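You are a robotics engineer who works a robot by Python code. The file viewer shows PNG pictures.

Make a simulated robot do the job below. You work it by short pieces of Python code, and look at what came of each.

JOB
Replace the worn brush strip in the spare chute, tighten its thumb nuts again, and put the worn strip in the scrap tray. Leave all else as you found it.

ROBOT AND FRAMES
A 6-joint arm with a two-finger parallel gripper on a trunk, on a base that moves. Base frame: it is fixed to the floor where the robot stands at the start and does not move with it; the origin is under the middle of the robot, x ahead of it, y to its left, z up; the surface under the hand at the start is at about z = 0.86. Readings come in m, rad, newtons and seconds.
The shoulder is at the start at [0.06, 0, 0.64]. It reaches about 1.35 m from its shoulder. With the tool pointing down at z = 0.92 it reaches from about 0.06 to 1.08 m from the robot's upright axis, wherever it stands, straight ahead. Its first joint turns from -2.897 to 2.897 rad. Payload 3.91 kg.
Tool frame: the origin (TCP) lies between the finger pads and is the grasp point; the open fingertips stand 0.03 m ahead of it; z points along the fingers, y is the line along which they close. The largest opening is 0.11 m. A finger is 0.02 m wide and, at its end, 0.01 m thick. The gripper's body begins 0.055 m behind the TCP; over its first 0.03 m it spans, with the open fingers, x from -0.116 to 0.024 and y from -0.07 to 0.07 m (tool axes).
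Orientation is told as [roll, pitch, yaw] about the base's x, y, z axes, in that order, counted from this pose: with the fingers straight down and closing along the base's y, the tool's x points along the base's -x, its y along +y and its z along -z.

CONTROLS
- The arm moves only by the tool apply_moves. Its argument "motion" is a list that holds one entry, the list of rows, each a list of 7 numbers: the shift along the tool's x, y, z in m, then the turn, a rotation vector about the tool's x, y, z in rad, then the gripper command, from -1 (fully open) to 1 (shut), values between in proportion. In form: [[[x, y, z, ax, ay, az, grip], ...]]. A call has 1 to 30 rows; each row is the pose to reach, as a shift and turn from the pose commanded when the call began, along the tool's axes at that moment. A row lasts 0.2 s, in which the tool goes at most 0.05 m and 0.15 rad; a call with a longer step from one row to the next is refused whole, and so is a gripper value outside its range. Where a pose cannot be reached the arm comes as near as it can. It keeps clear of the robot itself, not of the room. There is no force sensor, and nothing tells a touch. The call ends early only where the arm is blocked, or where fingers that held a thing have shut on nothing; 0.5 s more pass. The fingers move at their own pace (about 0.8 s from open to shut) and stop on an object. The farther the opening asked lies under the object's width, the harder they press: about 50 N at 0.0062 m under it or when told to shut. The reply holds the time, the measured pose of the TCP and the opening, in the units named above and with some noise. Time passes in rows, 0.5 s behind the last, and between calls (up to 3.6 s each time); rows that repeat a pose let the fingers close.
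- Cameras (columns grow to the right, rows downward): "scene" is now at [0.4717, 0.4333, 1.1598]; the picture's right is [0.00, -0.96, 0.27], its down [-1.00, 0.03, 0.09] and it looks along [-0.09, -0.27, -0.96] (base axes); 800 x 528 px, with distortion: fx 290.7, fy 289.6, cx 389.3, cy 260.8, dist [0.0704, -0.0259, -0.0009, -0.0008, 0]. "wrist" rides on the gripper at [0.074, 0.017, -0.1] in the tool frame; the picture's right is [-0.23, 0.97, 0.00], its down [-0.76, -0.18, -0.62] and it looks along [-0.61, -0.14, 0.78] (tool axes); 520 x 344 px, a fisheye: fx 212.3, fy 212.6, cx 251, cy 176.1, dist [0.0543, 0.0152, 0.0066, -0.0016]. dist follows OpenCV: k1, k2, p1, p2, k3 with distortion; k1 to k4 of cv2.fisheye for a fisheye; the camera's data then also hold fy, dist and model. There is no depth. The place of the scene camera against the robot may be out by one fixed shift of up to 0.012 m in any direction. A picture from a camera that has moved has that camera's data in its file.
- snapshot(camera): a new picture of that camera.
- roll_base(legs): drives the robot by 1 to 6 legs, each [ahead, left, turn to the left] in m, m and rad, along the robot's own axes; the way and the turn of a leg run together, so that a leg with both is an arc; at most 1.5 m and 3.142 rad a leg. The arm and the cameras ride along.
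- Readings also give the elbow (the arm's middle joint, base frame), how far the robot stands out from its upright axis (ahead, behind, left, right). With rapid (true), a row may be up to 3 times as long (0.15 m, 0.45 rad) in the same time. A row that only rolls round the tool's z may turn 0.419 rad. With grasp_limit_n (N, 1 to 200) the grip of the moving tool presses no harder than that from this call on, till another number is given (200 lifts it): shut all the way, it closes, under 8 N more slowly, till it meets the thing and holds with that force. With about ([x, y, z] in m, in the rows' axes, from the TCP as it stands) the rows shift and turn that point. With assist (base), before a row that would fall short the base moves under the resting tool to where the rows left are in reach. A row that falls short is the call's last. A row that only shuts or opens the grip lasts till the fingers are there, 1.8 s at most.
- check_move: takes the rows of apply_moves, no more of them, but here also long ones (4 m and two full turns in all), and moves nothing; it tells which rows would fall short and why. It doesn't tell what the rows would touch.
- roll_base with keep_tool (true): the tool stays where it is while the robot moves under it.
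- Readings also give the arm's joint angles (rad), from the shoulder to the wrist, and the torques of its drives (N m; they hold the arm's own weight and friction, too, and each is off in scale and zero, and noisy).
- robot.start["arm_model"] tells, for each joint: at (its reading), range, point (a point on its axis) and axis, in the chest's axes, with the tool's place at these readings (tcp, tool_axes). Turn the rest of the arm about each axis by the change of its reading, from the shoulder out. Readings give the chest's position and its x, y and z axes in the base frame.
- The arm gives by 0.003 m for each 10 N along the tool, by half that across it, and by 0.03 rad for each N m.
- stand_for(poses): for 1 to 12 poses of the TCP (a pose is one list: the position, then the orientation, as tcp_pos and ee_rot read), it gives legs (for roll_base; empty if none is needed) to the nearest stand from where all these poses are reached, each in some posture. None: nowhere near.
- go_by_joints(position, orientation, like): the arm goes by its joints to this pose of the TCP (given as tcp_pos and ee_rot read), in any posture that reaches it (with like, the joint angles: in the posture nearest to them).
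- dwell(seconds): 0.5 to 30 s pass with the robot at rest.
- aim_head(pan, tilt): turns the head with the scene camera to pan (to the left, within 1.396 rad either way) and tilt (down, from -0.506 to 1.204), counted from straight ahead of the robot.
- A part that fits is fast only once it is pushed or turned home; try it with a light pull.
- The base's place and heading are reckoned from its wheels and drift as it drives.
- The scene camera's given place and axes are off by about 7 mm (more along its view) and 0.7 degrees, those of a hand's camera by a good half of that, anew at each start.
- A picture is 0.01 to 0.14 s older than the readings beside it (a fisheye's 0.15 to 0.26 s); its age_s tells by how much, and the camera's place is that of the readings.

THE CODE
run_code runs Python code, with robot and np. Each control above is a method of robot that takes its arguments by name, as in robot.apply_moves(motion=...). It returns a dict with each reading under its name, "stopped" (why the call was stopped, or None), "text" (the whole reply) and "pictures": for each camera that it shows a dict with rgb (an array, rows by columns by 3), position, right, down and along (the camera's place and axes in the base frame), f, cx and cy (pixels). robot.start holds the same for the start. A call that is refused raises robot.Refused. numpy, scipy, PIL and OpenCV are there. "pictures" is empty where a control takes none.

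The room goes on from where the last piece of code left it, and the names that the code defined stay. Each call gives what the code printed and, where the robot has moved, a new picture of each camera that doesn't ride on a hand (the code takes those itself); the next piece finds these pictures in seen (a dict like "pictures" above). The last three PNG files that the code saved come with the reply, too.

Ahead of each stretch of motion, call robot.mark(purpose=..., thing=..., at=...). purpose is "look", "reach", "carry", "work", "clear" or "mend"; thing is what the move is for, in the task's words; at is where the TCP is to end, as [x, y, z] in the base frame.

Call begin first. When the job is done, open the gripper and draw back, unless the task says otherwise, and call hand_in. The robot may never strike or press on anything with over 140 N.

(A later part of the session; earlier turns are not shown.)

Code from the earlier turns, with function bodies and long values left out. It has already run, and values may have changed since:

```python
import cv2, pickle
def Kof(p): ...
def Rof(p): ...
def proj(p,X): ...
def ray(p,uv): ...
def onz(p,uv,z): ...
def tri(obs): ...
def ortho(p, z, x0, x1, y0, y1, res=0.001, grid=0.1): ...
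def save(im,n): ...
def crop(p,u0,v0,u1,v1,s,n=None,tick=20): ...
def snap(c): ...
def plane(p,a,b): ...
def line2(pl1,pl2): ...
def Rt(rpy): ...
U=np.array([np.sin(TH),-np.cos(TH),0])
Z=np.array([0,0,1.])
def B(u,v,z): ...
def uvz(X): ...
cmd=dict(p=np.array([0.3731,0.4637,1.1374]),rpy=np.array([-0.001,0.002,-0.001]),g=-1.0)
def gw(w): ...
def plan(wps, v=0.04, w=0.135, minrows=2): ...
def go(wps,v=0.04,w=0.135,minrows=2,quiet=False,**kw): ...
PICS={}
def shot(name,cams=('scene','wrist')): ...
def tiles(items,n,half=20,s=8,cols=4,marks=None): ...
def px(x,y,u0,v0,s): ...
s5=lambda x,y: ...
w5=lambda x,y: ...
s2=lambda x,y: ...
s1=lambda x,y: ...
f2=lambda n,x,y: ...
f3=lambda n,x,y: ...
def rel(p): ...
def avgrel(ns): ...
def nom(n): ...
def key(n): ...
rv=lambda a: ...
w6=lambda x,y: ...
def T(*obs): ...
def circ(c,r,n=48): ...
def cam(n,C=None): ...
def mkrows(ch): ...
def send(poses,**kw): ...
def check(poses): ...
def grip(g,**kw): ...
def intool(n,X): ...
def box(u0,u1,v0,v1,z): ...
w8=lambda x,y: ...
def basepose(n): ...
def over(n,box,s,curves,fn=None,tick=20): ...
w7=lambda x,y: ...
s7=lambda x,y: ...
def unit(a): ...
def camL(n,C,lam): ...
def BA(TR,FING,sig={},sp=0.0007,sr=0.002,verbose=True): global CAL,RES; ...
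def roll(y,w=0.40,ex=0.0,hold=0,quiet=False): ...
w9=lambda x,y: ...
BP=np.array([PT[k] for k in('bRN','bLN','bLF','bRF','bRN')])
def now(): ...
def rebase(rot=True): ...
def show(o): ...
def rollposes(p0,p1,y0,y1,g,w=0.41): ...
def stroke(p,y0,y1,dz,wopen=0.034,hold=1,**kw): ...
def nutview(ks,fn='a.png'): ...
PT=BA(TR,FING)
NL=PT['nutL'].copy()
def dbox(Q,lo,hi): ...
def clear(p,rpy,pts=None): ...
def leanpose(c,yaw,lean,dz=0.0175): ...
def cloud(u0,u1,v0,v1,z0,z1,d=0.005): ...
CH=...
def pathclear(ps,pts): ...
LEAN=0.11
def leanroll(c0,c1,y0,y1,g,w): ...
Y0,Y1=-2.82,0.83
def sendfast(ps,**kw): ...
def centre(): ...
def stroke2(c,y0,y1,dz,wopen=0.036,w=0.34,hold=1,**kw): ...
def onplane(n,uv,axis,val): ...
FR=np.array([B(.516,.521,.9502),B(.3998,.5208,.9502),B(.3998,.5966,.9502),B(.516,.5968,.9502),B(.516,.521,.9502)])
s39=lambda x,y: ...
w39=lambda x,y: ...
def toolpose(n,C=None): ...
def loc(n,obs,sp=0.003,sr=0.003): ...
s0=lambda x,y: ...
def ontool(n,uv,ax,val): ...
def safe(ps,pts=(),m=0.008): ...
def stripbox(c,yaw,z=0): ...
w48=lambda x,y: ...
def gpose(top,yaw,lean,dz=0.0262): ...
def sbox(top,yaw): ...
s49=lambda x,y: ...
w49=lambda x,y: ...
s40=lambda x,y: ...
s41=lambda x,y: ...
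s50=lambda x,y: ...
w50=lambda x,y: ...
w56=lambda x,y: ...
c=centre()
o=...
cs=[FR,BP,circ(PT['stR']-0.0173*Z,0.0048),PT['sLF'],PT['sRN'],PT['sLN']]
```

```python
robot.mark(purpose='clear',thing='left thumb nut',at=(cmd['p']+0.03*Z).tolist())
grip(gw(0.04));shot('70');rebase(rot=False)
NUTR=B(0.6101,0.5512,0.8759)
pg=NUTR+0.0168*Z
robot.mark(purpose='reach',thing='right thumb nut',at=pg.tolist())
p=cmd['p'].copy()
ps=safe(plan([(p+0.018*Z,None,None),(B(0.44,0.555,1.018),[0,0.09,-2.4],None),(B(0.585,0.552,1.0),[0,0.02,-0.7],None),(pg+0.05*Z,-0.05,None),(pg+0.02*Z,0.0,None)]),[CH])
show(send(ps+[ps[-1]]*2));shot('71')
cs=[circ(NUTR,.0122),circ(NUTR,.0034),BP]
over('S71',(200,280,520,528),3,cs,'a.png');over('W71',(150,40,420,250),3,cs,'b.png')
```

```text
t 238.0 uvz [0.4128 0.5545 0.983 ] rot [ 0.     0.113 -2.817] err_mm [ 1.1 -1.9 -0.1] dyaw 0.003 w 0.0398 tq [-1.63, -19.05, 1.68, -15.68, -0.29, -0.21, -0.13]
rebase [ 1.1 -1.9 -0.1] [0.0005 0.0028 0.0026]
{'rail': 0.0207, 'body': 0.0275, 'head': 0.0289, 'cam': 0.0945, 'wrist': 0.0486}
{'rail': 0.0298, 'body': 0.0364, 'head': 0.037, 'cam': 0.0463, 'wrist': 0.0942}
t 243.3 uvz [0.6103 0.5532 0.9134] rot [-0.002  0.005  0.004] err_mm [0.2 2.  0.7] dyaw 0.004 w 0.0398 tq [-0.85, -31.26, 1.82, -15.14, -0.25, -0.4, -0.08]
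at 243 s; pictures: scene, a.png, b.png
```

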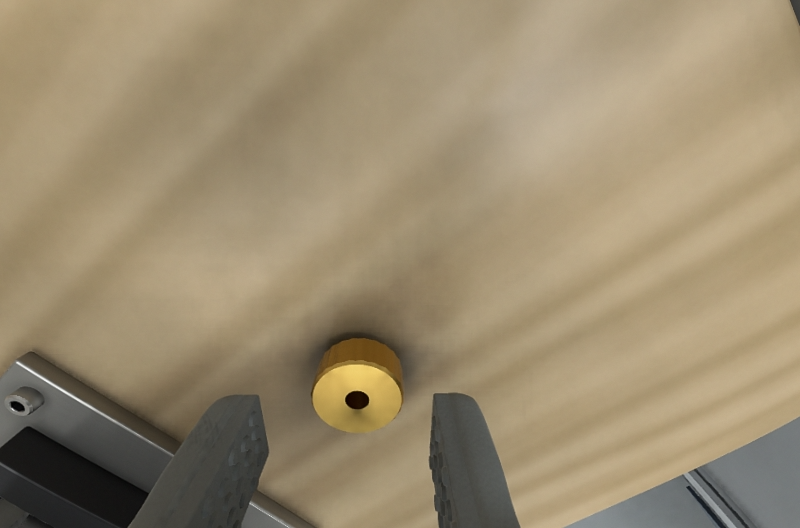

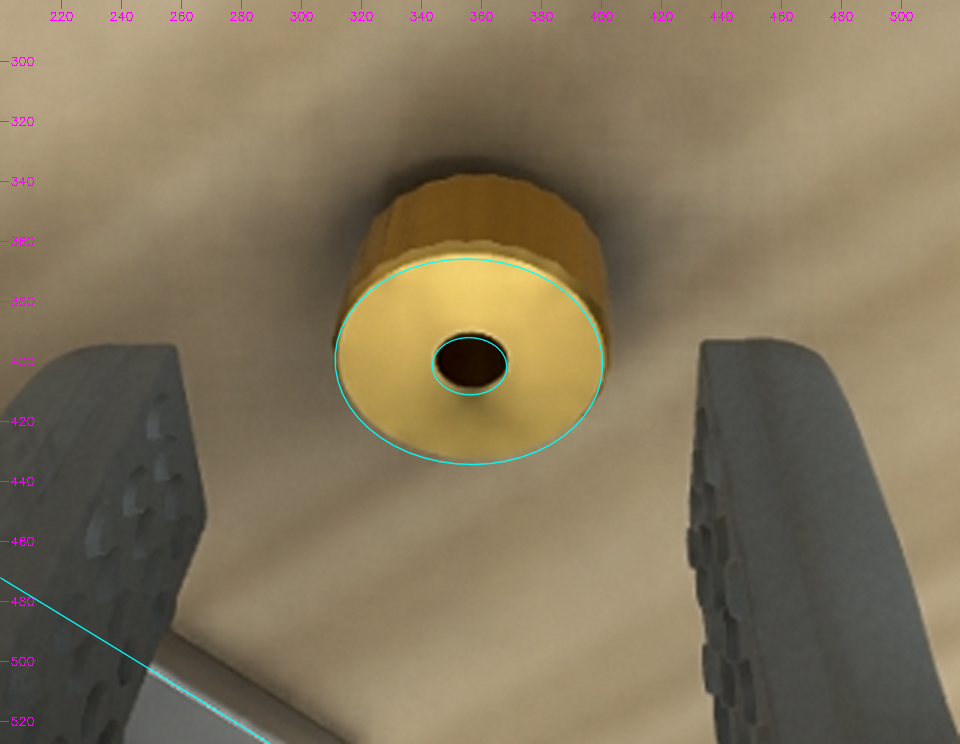

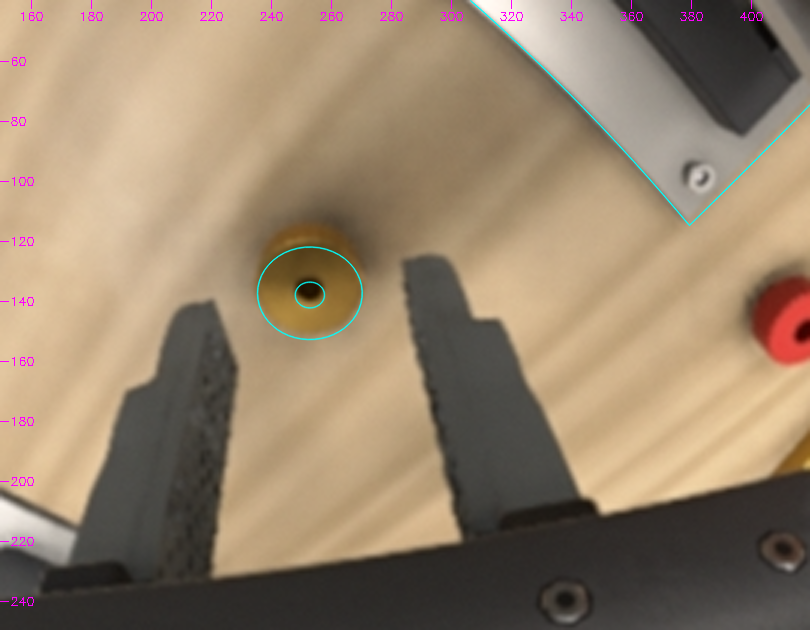

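```python
rebase(rot=False)
go([(pg,0.0,gw(0.034))],v=0.012)
grip(1.0);shot('72')
ph=PT['stR']+(0.0205+0.0168)*Z
robot.mark(purpose='carry',thing='right thumb nut',at=(ph-0.017*Z).tolist())
ps=safe(plan([(pg+0.03*Z,0.1,None),(B(0.598,0.552,0.99),0.8,None),(B(0.55,0.556,1.02),1.8,None),(ph+0.012*Z+0.004*U,2.6,None),(ph,2.7,None)]),[CH])
show(send(ps+[ps[-1]]*2));shot('73')
cs=[FR,BP,PT['stR'],PT['stL'],PT['redL'],PT['redR'],PT['sRN']]
over('S73',(200,0,800,528),2,cs,'a.png',50);nutview(['17','72','73'],'b.png')
```

```text
rebase [0.2 2.  0.7] [-0.002   0.0046  0.0035]
t 244.6 uvz [0.6102 0.551  0.8923] rot [-0.001  0.006  0.003] err_mm [ 0.1 -0.2 -0.4] dyaw 0.003 w 0.0335 tq [-1.32, -31.68, 1.68, -15.13, -0.33, -0.47, -0.07]
t 245.2 uvz [0.6105 0.5505 0.8922] rot [-0.     0.001  0.003] err_mm [ 0.4 -0.7 -0.5] dyaw 0.003 w 0.0243 tq [-0.89, -31.37, 1.67, -15.53, -0.35, -0.38, -0.14]
{'rail': 0.1169, 'body': 0.1081, 'head': 0.0408, 'cam': 0.1959, 'wrist': 0.1055}
{'rail': 0.028, 'body': 0.0267, 'head': 0.0469, 'cam': 0.0383, 'wrist': 0.0804}
t 250.3 uvz [0.5023 0.5575 1.0039] rot [ 0.003 -0.001  2.699] err_mm [-0.5 -1.3 -0.9] dyaw -0.001 w 0.0243 tq [-0.75, -25.98, 1.25, -15.1, -0.23, -0.17, -0.13]
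at 250 s; pictures: scene, a.png, b.png
```

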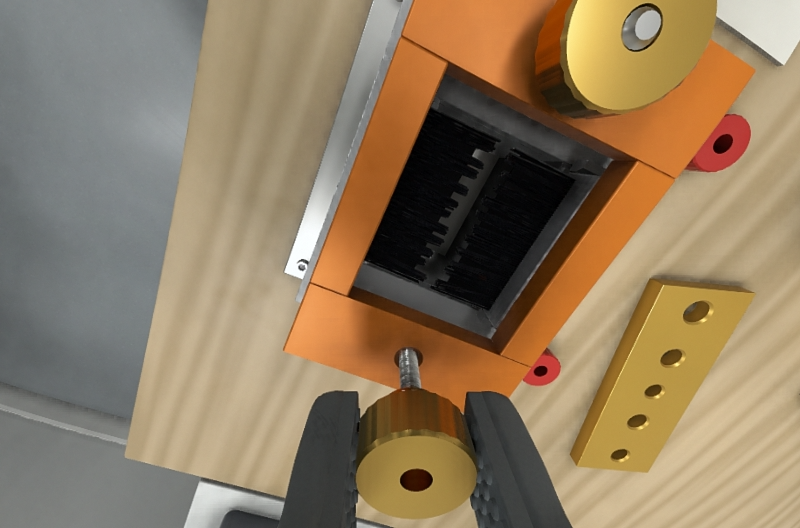

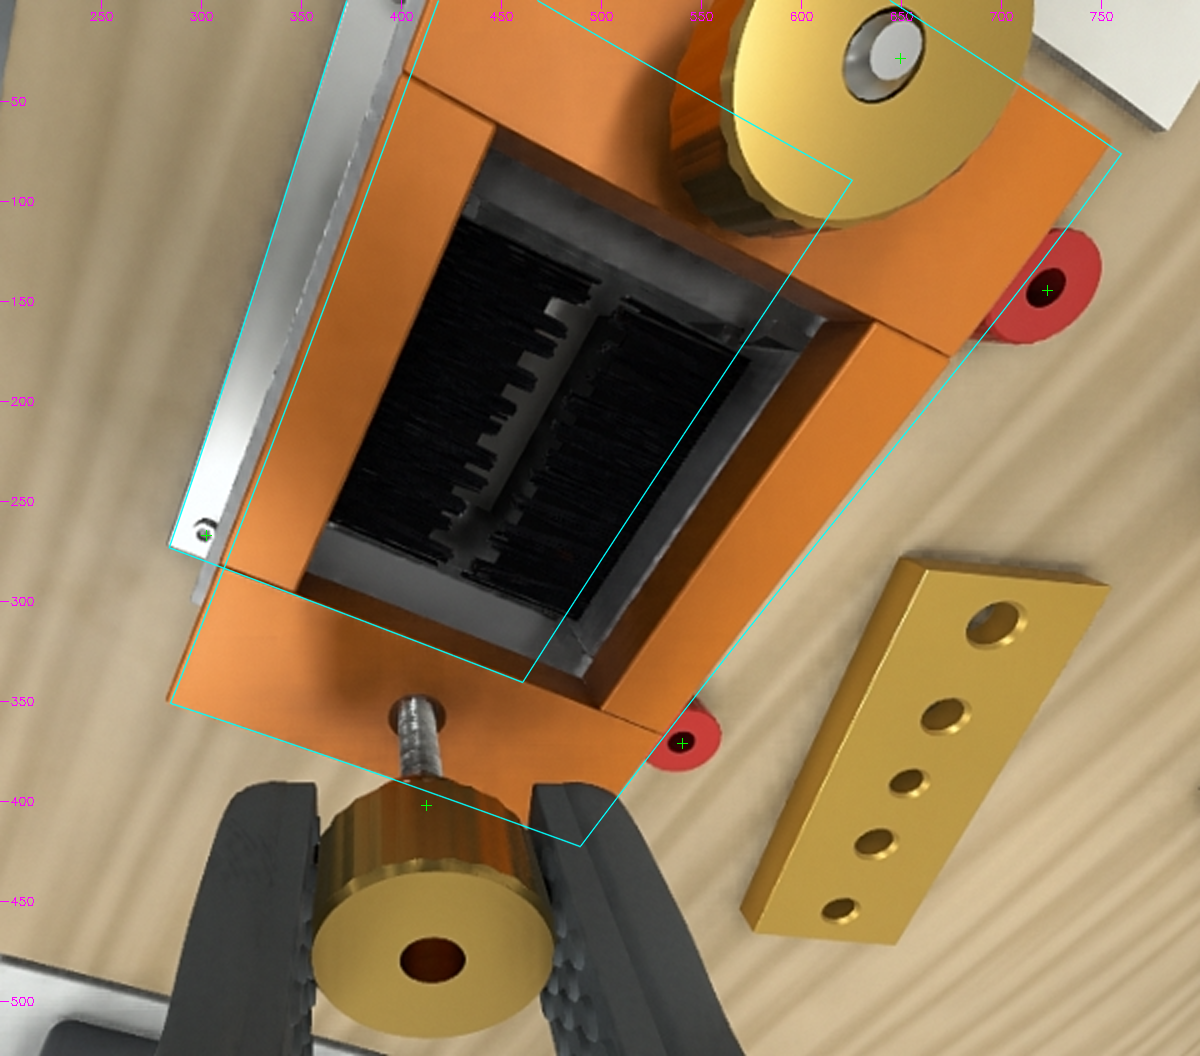

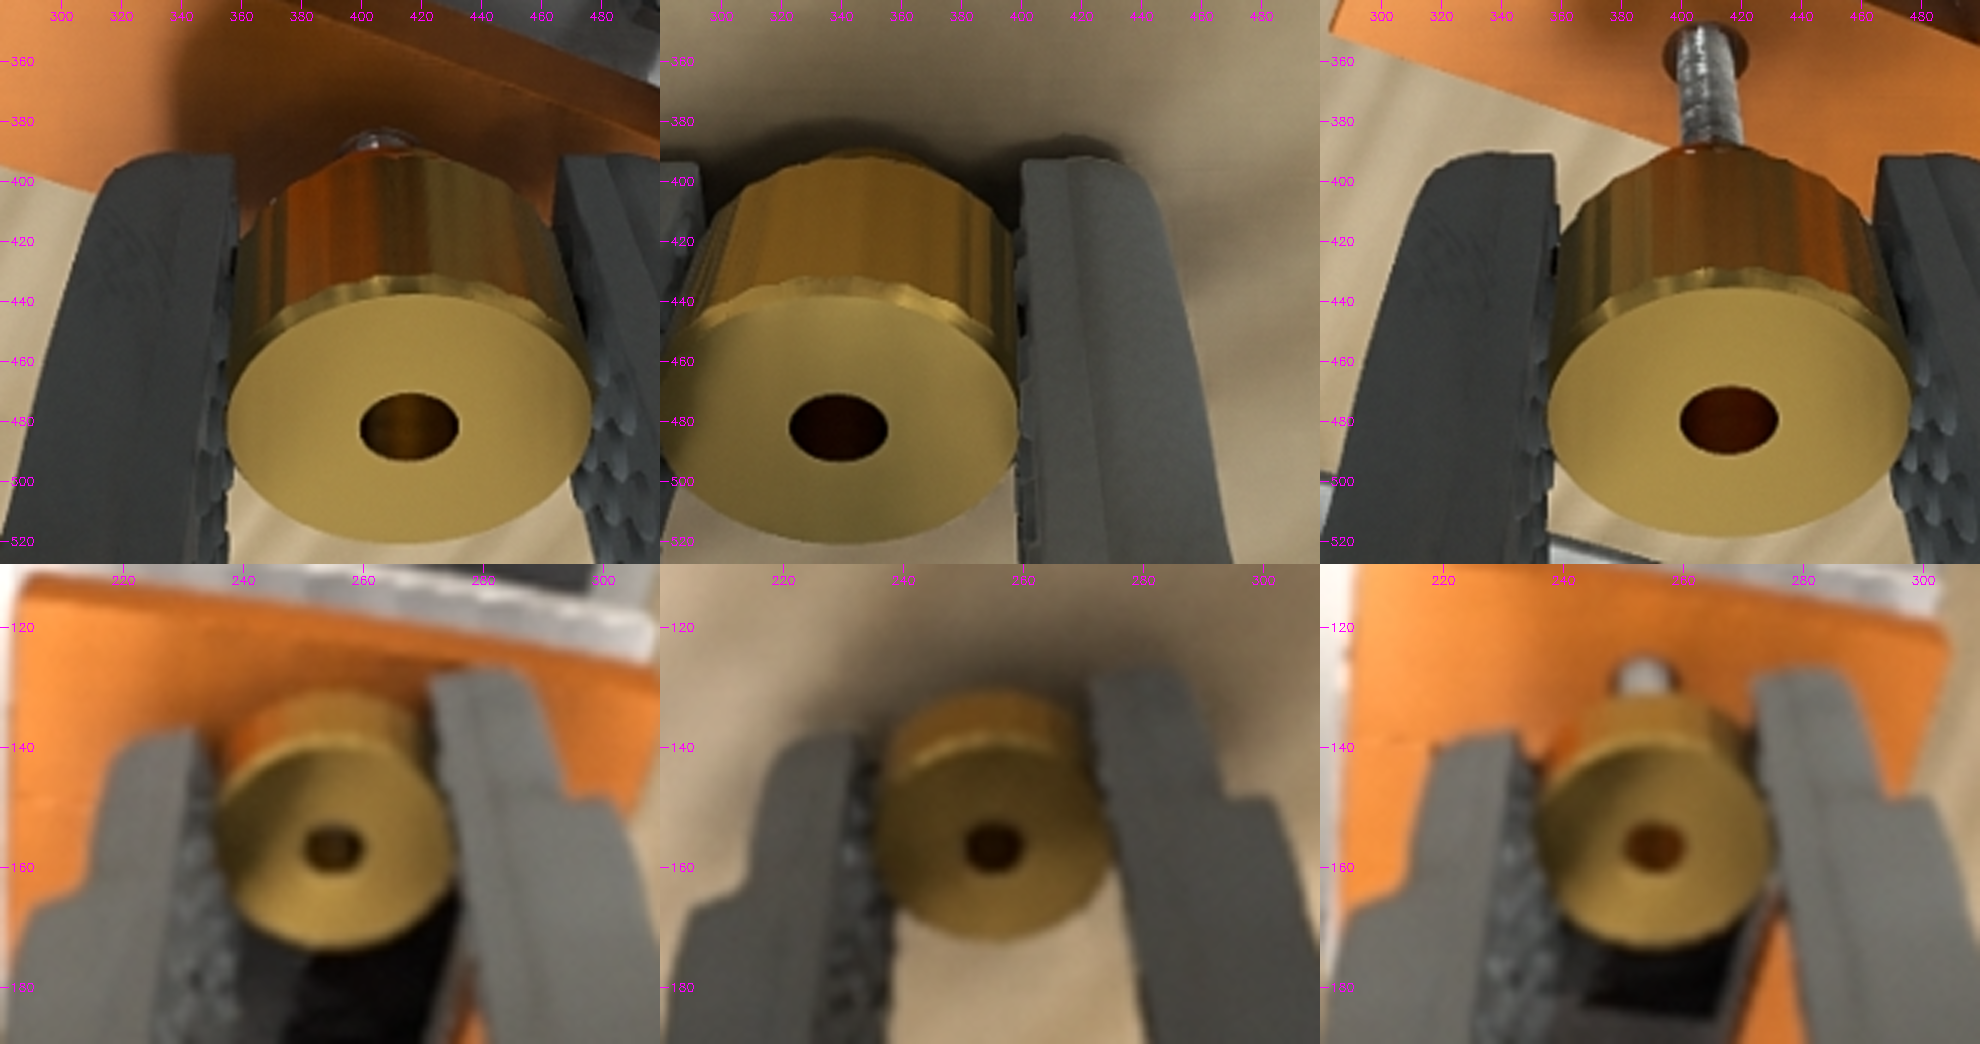

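```python
X=T(('S73',px(1729-1320,421,280,340,3)),('W73',px(1653-1320,848-564,200,110,6)));nt=intool('S73',X);print(nt)
rebase(rot=False)
z0=now()[0][2]
go([(B(0.5028,0.5587,z0-0.001),2.7,None),(B(0.5028,0.5587,z0-0.009),2.7,None)],v=0.004)
assert z0-now()[0][2]>0.0078
zc=0.9664+nt[2]
robot.mark(purpose='work',thing='right thumb nut',at=B(0.5028,0.5587,0.983).tolist())
go([(B(0.5028,0.5587,zc+0.0025),2.7,None)],v=0.005);shot('74')
ps=rollposes(cmd['p'].copy(),B(0.5028,0.5590,zc+0.0013),2.7,-2.7,1.0,0.36)
show(send(ps+[ps[-1]]));shot('75')
nutview(['74','75'])
```

```text
uvz [0.5017 0.5573 0.9879] res [[0.6, 0.1], [0.2, -0.1]]
[-0.0006 -0.      0.016 ]
rebase [-0.5 -1.3 -0.9] [ 0.003  -0.0009 -0.0008]
t 251.5 uvz [0.5024 0.5588 0.9959] rot [ 0.003 -0.002  2.698] err_mm [-0.4  0.1  1. ] dyaw -0.002 w 0.0243 tq [-1.08, -25.62, 1.59, -14.74, -0.27, -0.2, -0.1]
t 252.6 uvz [0.5028 0.5586 0.9869] rot [ 0.003 -0.001  2.698] err_mm [ 0.  -0.1  2. ] dyaw -0.002 w 0.0243 tq [-1.78, -24.21, 2.2, -14.65, -0.12, -0.35, -0.15]
t 256.6 uvz [0.503  0.5586 0.986 ] rot [ 0.003 -0.    -2.696] err_mm [ 0.2 -0.4  2.4] dyaw 0.004 w 0.0243 tq [-1.27, -22.85, 1.77, -14.84, -0.43, -1.07, -0.16]
at 257 s; pictures: scene, a.png
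```

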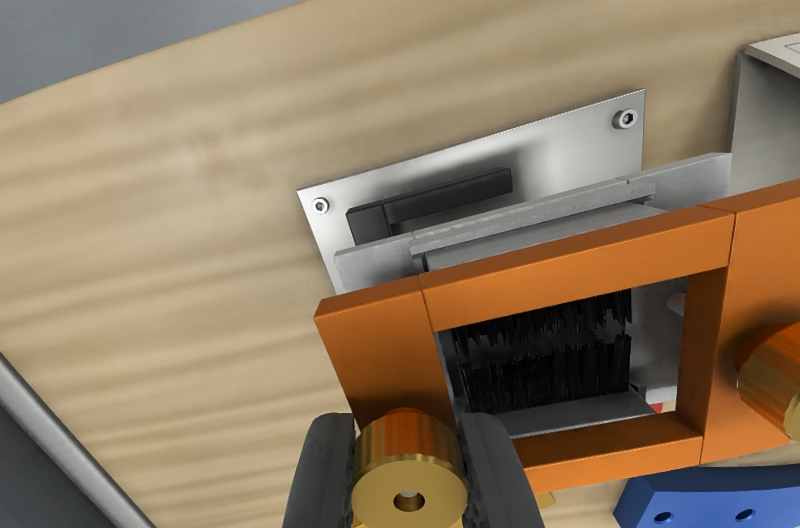

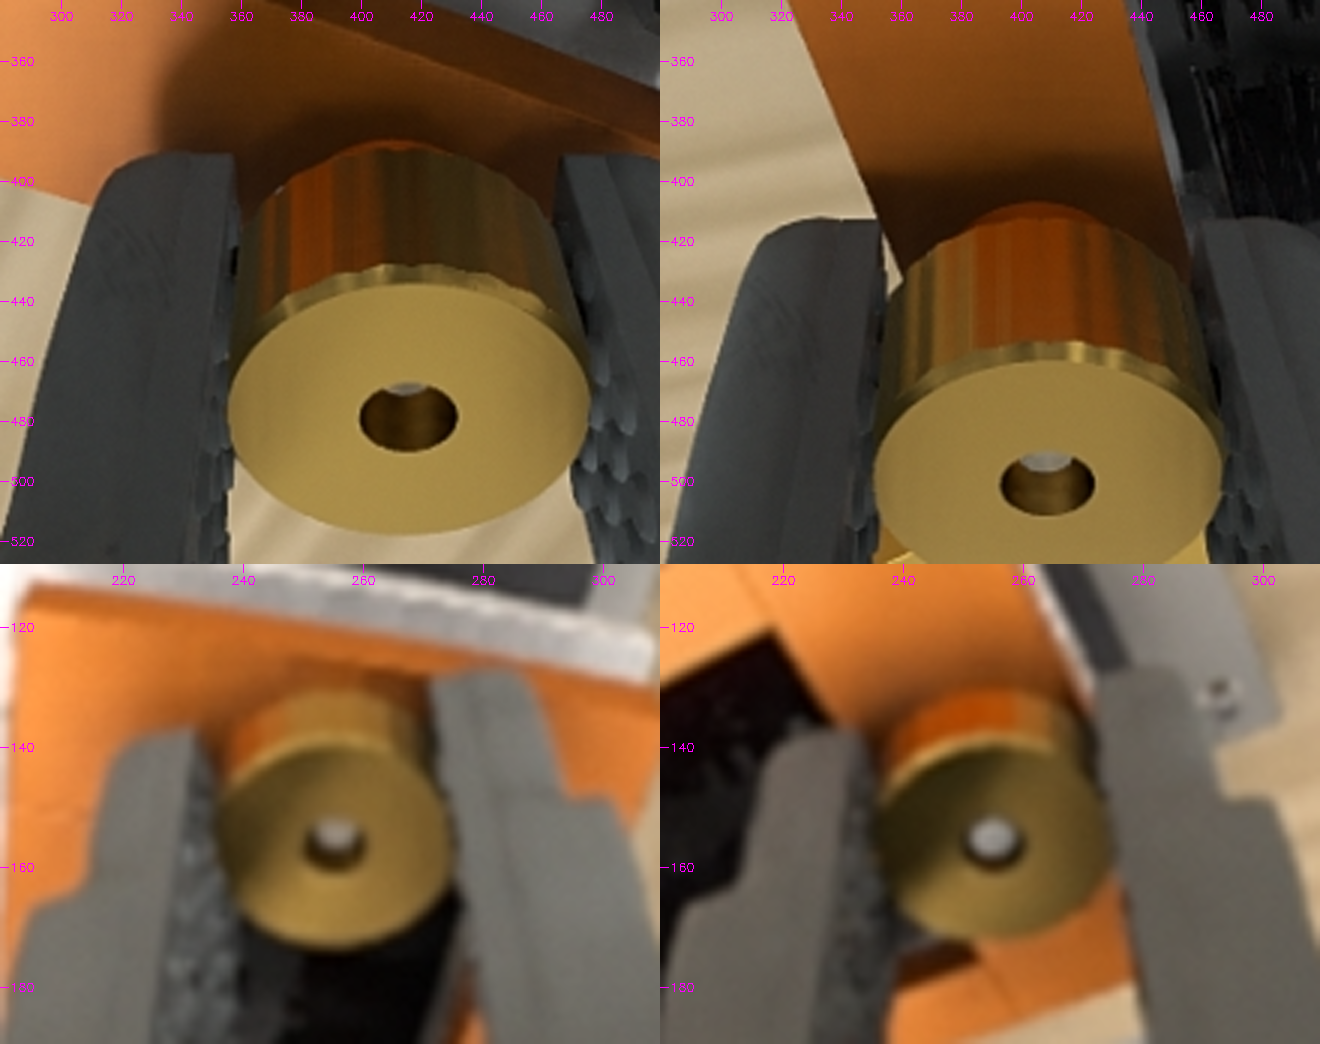

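```python
ks=[]
for i in range(3):
    o=stroke(B(0.5028,0.5587,0.9858-0.00086*i),2.7,-2.7,-0.0012);k=str(76+i);shot(k);ks.append(k)
    if abs(o['joint torques'][6]+0.13)>0.15: print('torque!');break
tiles([('S7',(407,506)),('S12',(409,505)),('S'+ks[-2],(409,500)),('S'+ks[-1],(409,500))],'a.png',half=20,s=12,cols=4)
```

```text
t 264.7 uvz [0.5031 0.5585 0.9852] rot [ 0.001  0.002 -2.701] err_mm [ 0.3 -0.2  0.6] dyaw -0.001 w 0.0248 tq [0.04, -24.79, 1.7, -15.46, -0.7, -0.32, -0.02]
t 272.8 uvz [0.503  0.5585 0.984 ] rot [ 0.001  0.002 -2.701] err_mm [ 0.2 -0.2  0.2] dyaw -0.001 w 0.0247 tq [0.03, -24.58, 1.6, -14.64, -0.8, -0.37, -0.1]
t 280.9 uvz [0.5029 0.5586 0.9834] rot [ 0.002  0.001 -2.701] err_mm [ 0.1 -0.1  0.5] dyaw -0.001 w 0.0242 tq [-0.56, -25.04, 1.57, -14.32, -0.66, -0.53, -0.05]
at 281 s; pictures: scene, a.png
```

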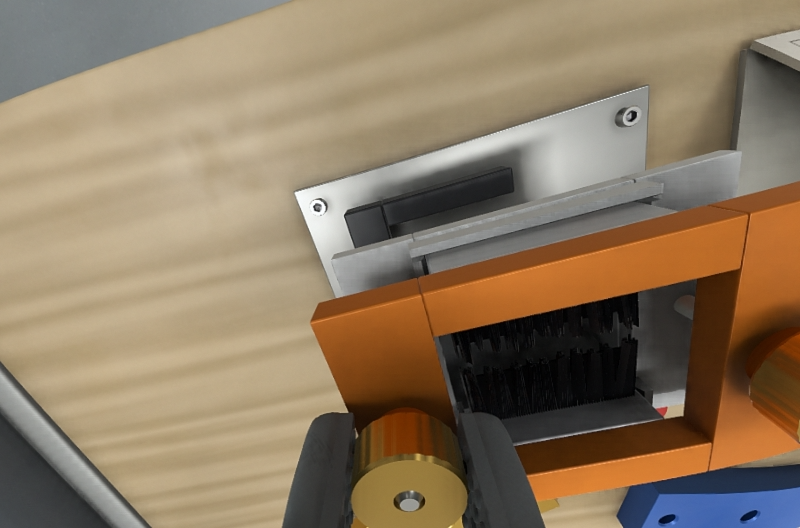

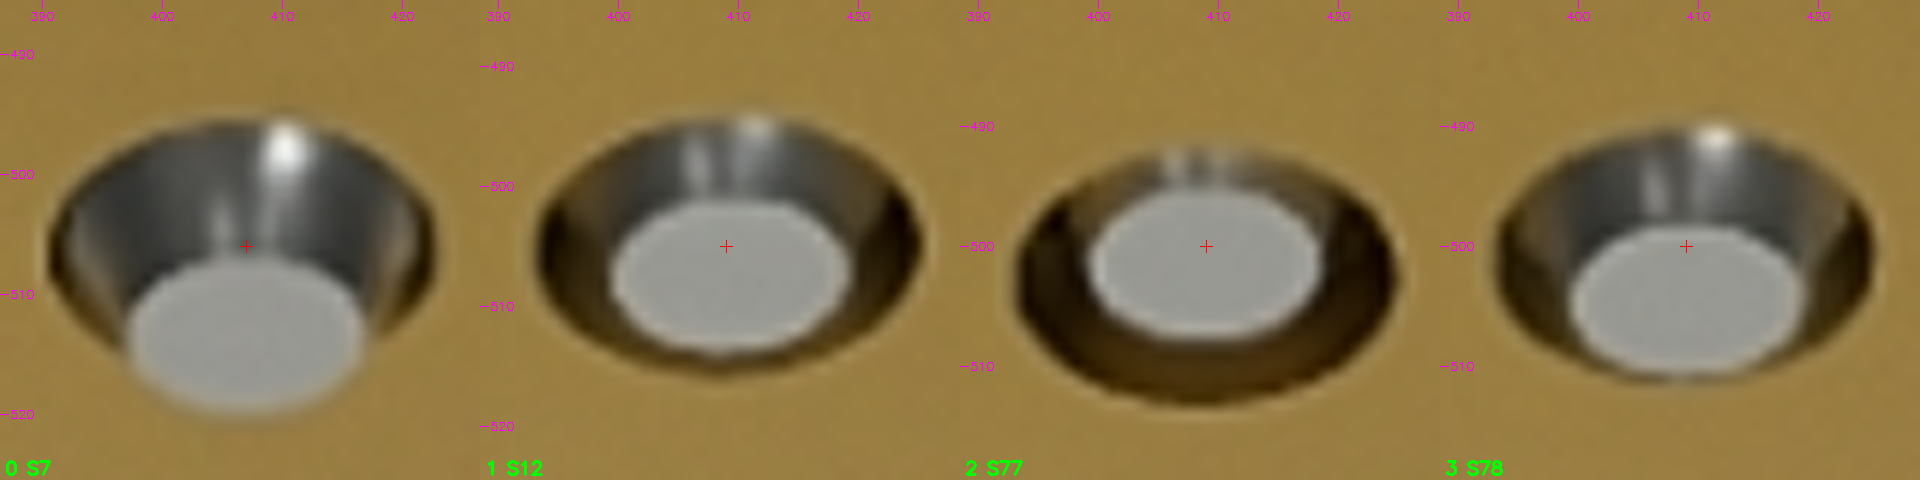

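```python
o=stroke(B(0.5028,0.5587,0.9832),2.7,-0.9,-0.0008)
for i in range(7):
    o=send([(cmd['p'].copy(),cmd['rpy']-[0,0,0.15],1.0)]);show(o)
    if abs(o['joint torques'][6]+0.11)>0.14: break
shot('79');crop(PICS['S79'],200,330,520,528,4,'a.png')
```

```text
t 287.8 uvz [0.5039 0.559  0.9827] rot [-0.001  0.001 -0.899] err_mm [1.1 0.3 0.3] dyaw 0.001 w 0.0245 tq [-1.48, -24.15, 1.35, -15.61, -0.22, -1.13, -0.05]
t 288.5 uvz [0.5041 0.5589 0.9827] rot [-0.003  0.003 -1.044] err_mm [1.3 0.2 0.3] dyaw 0.006 w 0.0241 tq [-2.4, -23.53, 1.61, -16.03, -0.4, -1.1, -0.01]
t 289.2 uvz [0.504  0.5587 0.9827] rot [-0.004 -0.004 -1.197] err_mm [1.2 0.  0.3] dyaw 0.003 w 0.0241 tq [-3.58, -25.07, 1.65, -15.69, 0.07, -0.85, 0.14]
at 289 s; pictures: scene, a.png
```

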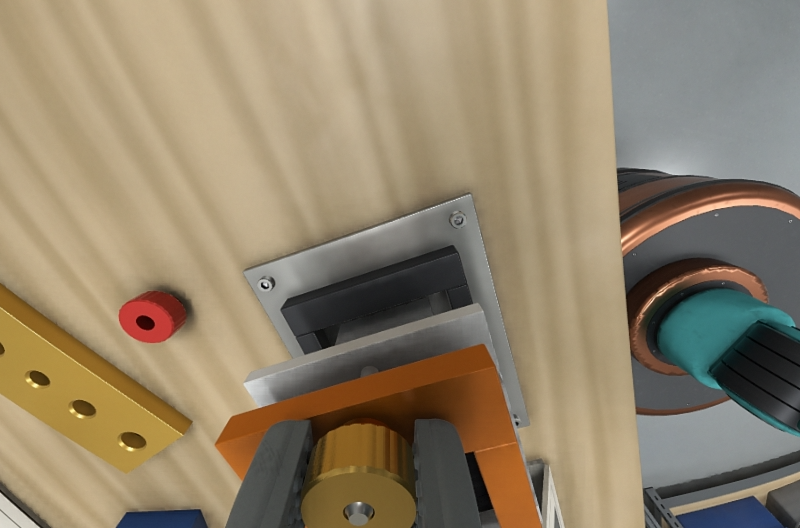

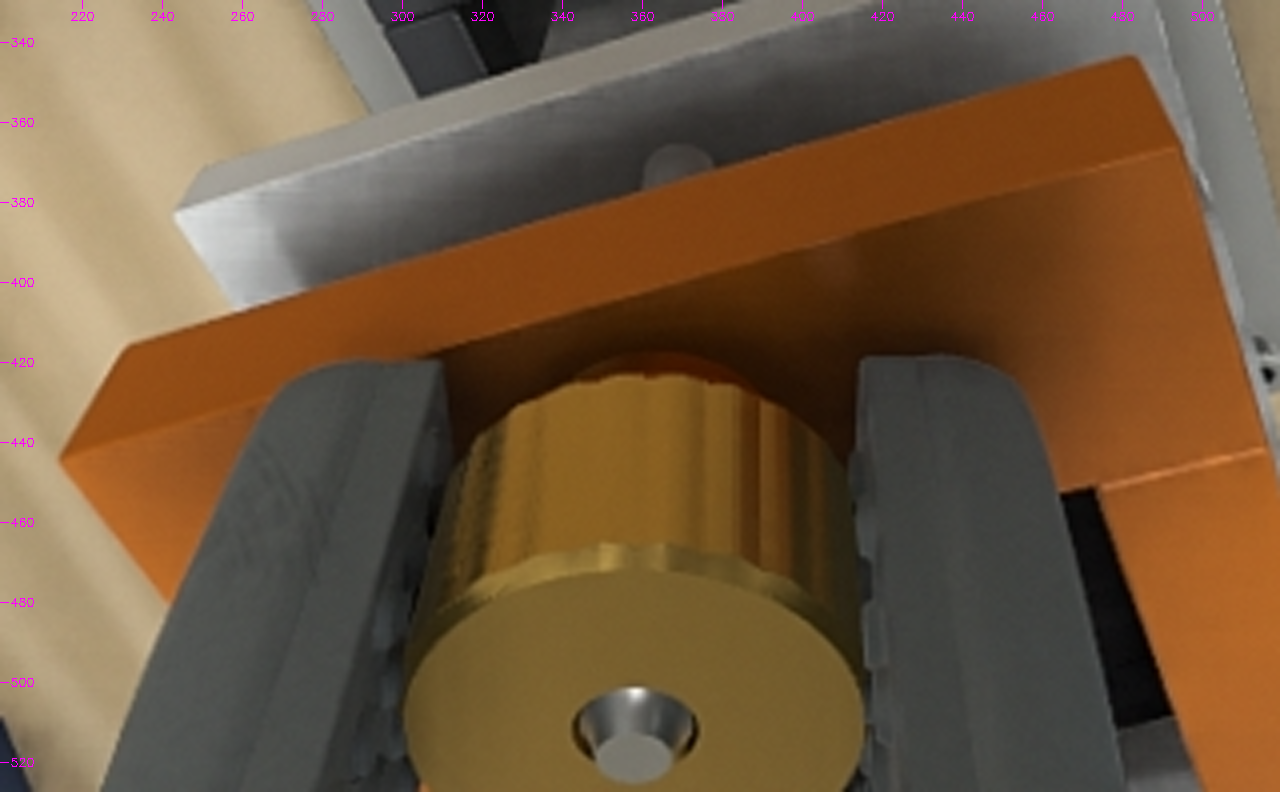

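```python
ks=['79']
for i in range(2):
    o=send([(cmd['p'].copy(),cmd['rpy']-[0,0,0.10],1.0)]);show(o);k=str(80+i);shot(k);ks.append(k)
    if o['joint torques'][6]+0.11>0.55: break
save(np.hstack([crop(PICS['S'+k],295,405,435,528,4) for k in ks]),'a.png')
```

```text
t 289.8 uvz [0.504  0.5586 0.9827] rot [-0.004 -0.004 -1.288] err_mm [ 1.2 -0.1  0.3] dyaw 0.012 w 0.0241 tq [-1.04, -24.68, 1.57, -14.82, -0.36, -0.48, 0.0]
t 290.5 uvz [0.504  0.5585 0.9827] rot [-0.002 -0.003 -1.386] err_mm [ 1.2 -0.2  0.3] dyaw 0.014 w 0.0241 tq [-1.99, -26.19, 1.38, -16.14, 0.05, -1.02, 0.03]
at 291 s; pictures: scene, a.png
```

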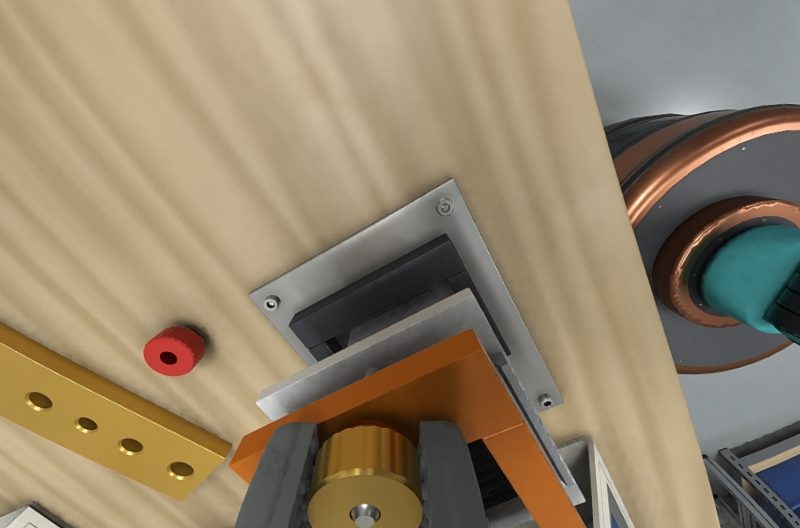

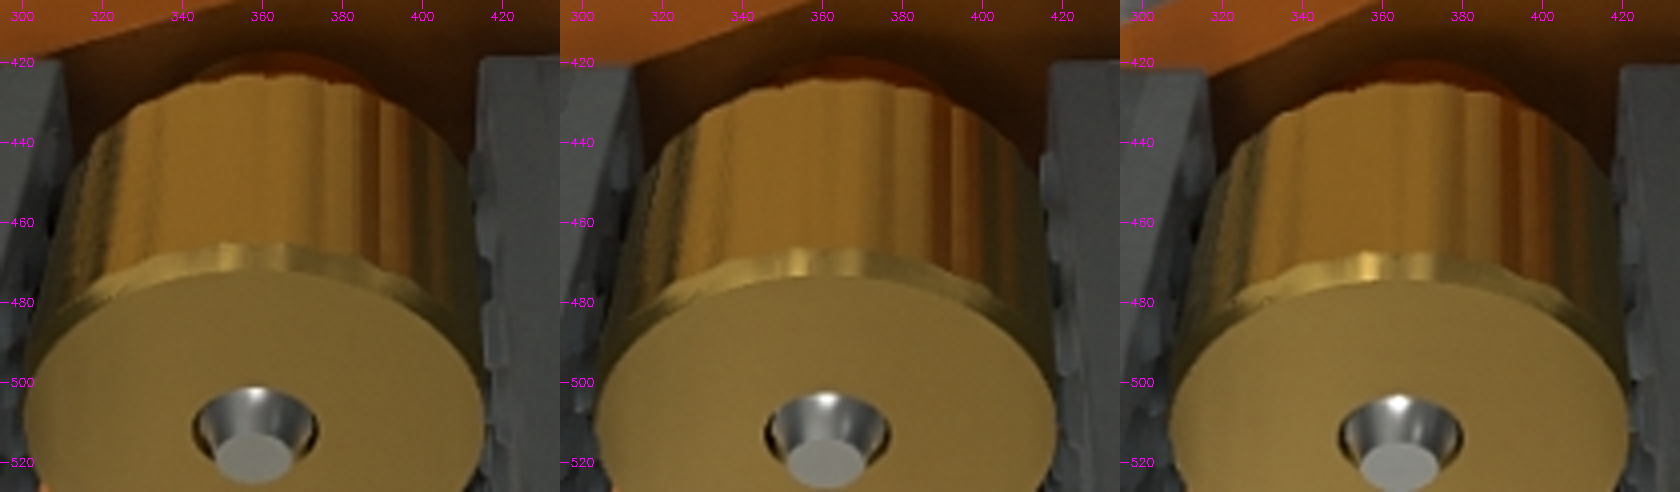

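```python
ks=['81']
for i in range(3):
    o=send([(cmd['p'].copy(),cmd['rpy']-[0,0,0.12],1.0)]);show(o);k=str(82+i);shot(k);ks.append(k)
    if o['joint torques'][6]+0.11>0.45 or now()[1][2]-cmd['rpy'][2]>0.026: break
save(np.hstack([crop(PICS['S'+k],300,405,440,528,3) for k in ks]),'a.png')
```

```text
t 291.3 uvz [0.5039 0.5584 0.9827] rot [-0.004 -0.004 -1.51 ] err_mm [ 1.1 -0.3  0.3] dyaw 0.010 w 0.0241 tq [-3.78, -23.87, 1.46, -16.4, 0.12, -0.93, 0.12]
t 292.1 uvz [0.5038 0.5583 0.9827] rot [-0.002 -0.005 -1.628] err_mm [ 1.  -0.4  0.3] dyaw 0.012 w 0.0241 tq [-2.86, -23.74, 1.98, -16.41, 0.08, -1.21, 0.2]
t 292.9 uvz [0.5038 0.5582 0.9826] rot [-0.005 -0.006 -1.738] err_mm [ 1.  -0.5  0.2] dyaw 0.022 w 0.0241 tq [-1.63, -23.87, 1.27, -16.5, -0.25, -1.21, 0.2]
at 293 s; pictures: scene, a.png
```

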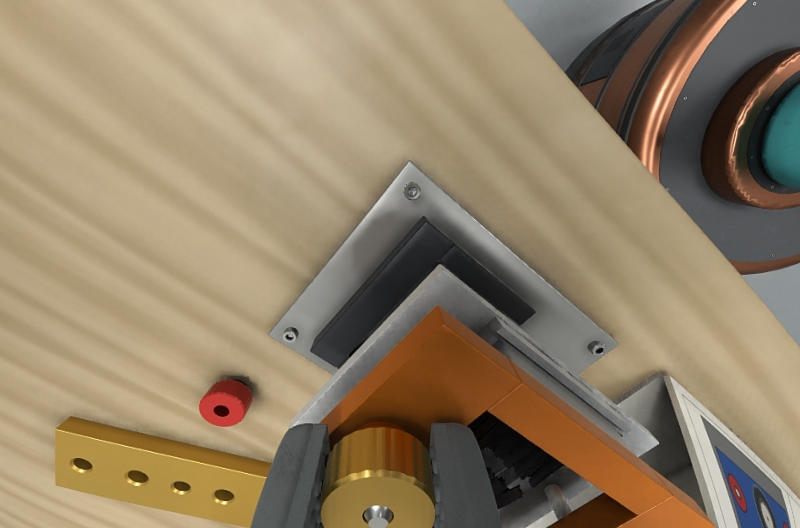

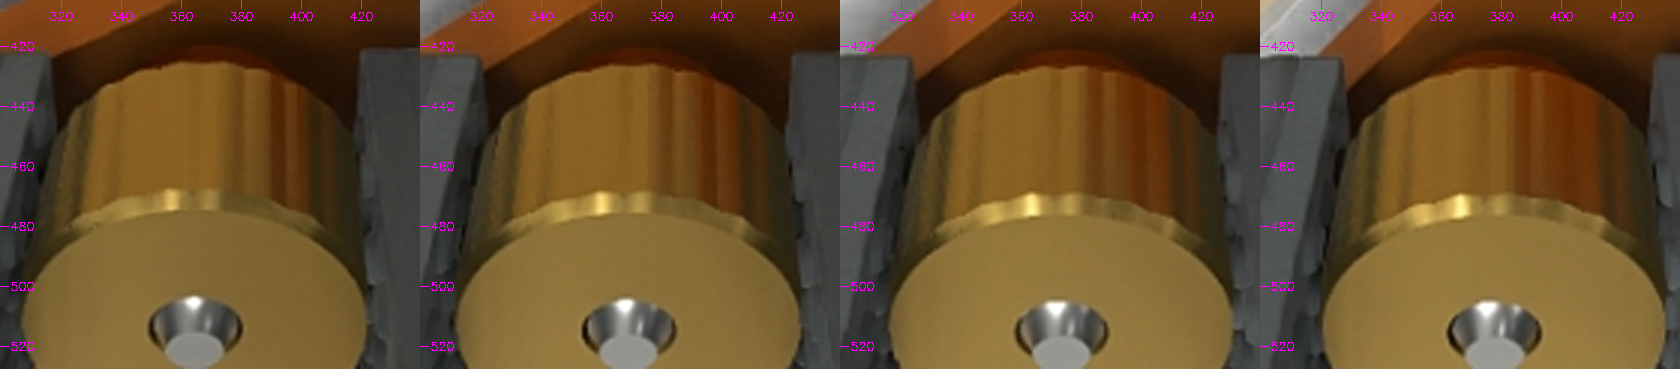

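```python
ks=['84']
for i in range(3):
    o=send([(cmd['p'].copy(),cmd['rpy']-[0,0,0.14],1.0)]);show(o);k=str(85+i);shot(k);ks.append(k)
    if o['joint torques'][6]+0.11>0.47: break
save(np.hstack([crop(PICS['S'+k],315,405,455,528,3) for k in ks]),'a.png')
```

```text
t 293.6 uvz [0.5035 0.5583 0.9825] rot [-0.001  0.    -1.882] err_mm [ 0.7 -0.4  0.1] dyaw 0.018 w 0.0245 tq [0.07, -23.22, 1.51, -15.77, -0.25, -1.06, 0.19]
t 294.4 uvz [0.5034 0.5584 0.9826] rot [-0.004 -0.001 -2.02 ] err_mm [ 0.6 -0.3  0.2] dyaw 0.020 w 0.0249 tq [-0.09, -23.88, 1.61, -15.49, -0.48, -1.12, 0.17]
t 295.1 uvz [0.5031 0.5587 0.9825] rot [ 0.    -0.002 -2.171] err_mm [0.3 0.  0.1] dyaw 0.009 w 0.025 tq [0.94, -24.23, 1.63, -16.06, -0.7, -0.69, 0.03]
at 295 s; pictures: scene, a.png
```

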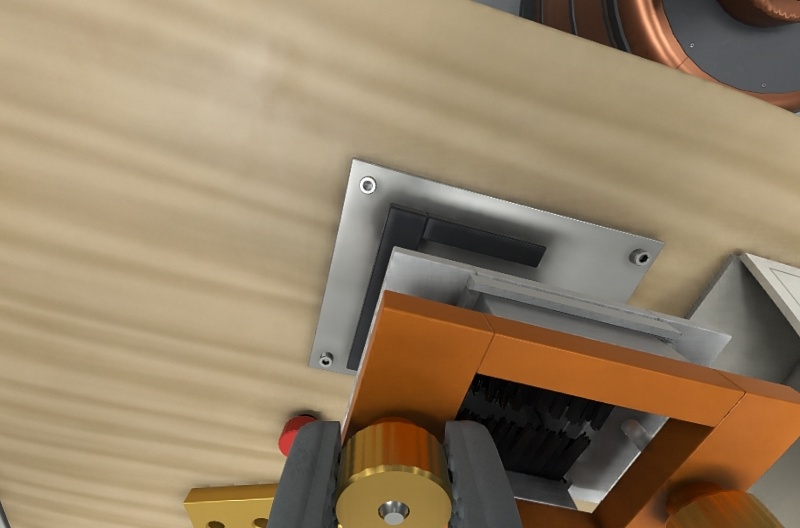

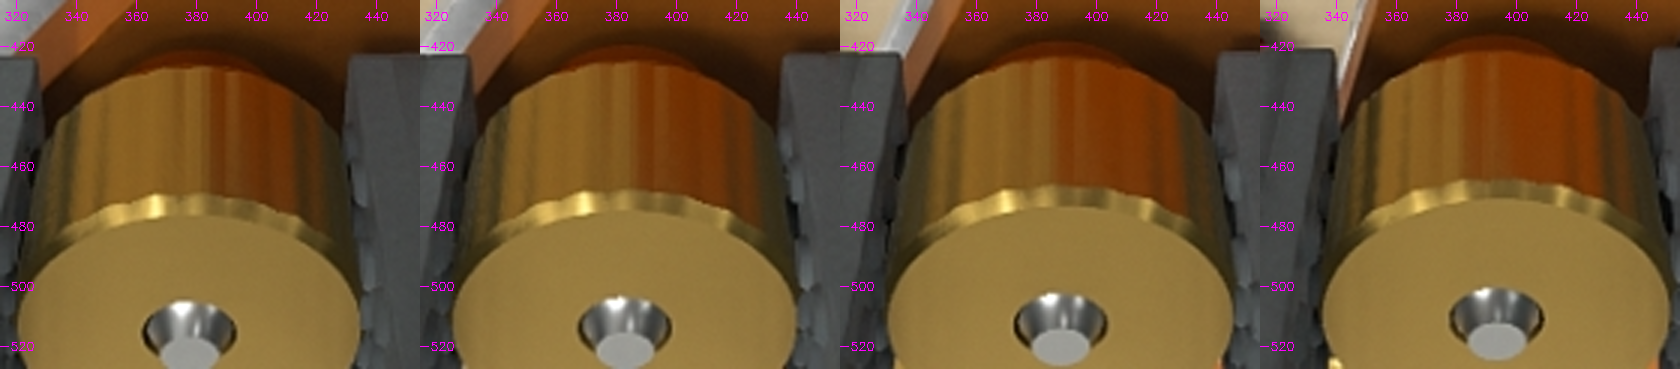

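```python
def unwrap(n,c,a0,a1,z0=-0.014,z1=0.003,r=0.0125,na=900,nz=130):
    a=np.linspace(a0,a1,na);z=np.linspace(z0,z1,nz);A,Zz=np.meshgrid(a,z)
    P=c+np.stack([r*np.cos(A),r*np.sin(A),Zz],-1).reshape(-1,3)
    uv=proj(cam(n),P).astype(np.float32).reshape(nz,na,2);im=cv2.remap(PICS[n]['rgb'],uv[...,0],uv[...,1],cv2.INTER_CUBIC)
    cv2.putText(im,n,(3,15),0,0.5,(0,255,0),1);return im
ims=[unwrap('S%d'%k,B(0.5028,0.5585,0.9663),-2.6,-0.8,na=1400) for k in range(79,88)]
save(np.clip(np.vstack(ims)*1.5,0,255).astype(np.uint8),'a.png')
```

```text
at 295 s; pictures: a.png
```

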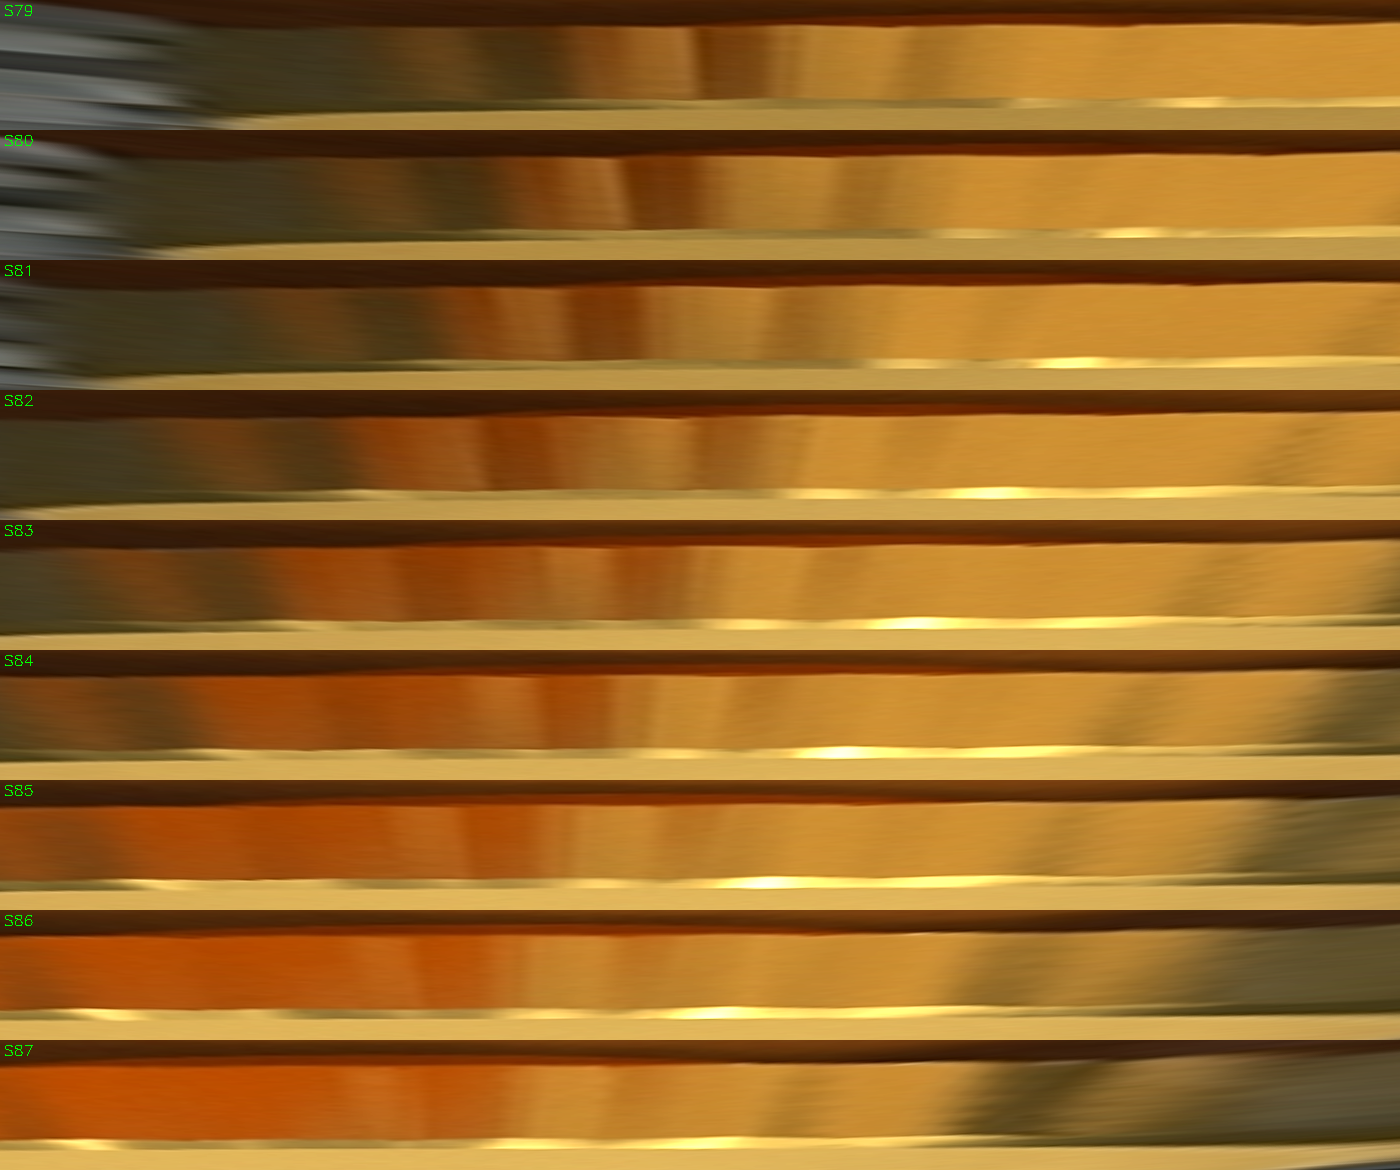

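```python
robot.mark(purpose='clear',thing='right thumb nut',at=(cmd['p']+0.022*Z).tolist())
grip(gw(0.04));shot('88');rebase(rot=False)
pg,rg=leanpose(NL-0.0003*Z,-0.8,LEAN)
robot.mark(purpose='reach',thing='left thumb nut',at=pg.tolist())
p=cmd['p'].copy()
ps=safe(plan([(p+0.02*Z,-2.05,None),(B(0.46,0.5587,1.012),[0,0.08,-1.45],None),(pg+0.024*Z+0.003*U,[0,LEAN,-0.85],None),(pg+0.012*Z,rg,None),(pg,rg,None)],v=0.025))
show(send(ps+[ps[-1]]));shot('89')
cs=[circ(NL,.0122),circ(NL,.0034),FR,BP]
over('S89',(100,100,700,528),2,cs,'a.png');over('W89',(150,40,420,250),3,cs,'b.png')
```

```text
t 295.9 uvz [0.504  0.5589 0.9828] rot [-0.001 -0.002 -2.18 ] err_mm [1.2 0.2 0.4] dyaw -0.000 w 0.0397 tq [-1.4, -25.48, 1.26, -15.61, -0.48, -0.17, -0.08]
rebase [1.2 0.2 0.4] [-0.0007 -0.0024 -0.0004]
{'rail': 0.0569, 'body': 0.0482, 'head': 0.1078, 'cam': 0.026, 'wrist': 0.0432}
t 298.9 uvz [0.4148 0.5592 0.9832] rot [-0.004  0.11  -0.801] err_mm [-0.4  0.3 -0.2] dyaw -0.001 w 0.0397 tq [-0.84, -22.05, 1.55, -15.03, -0.25, -0.29, -0.02]
at 299 s; pictures: scene, a.png, b.png
```

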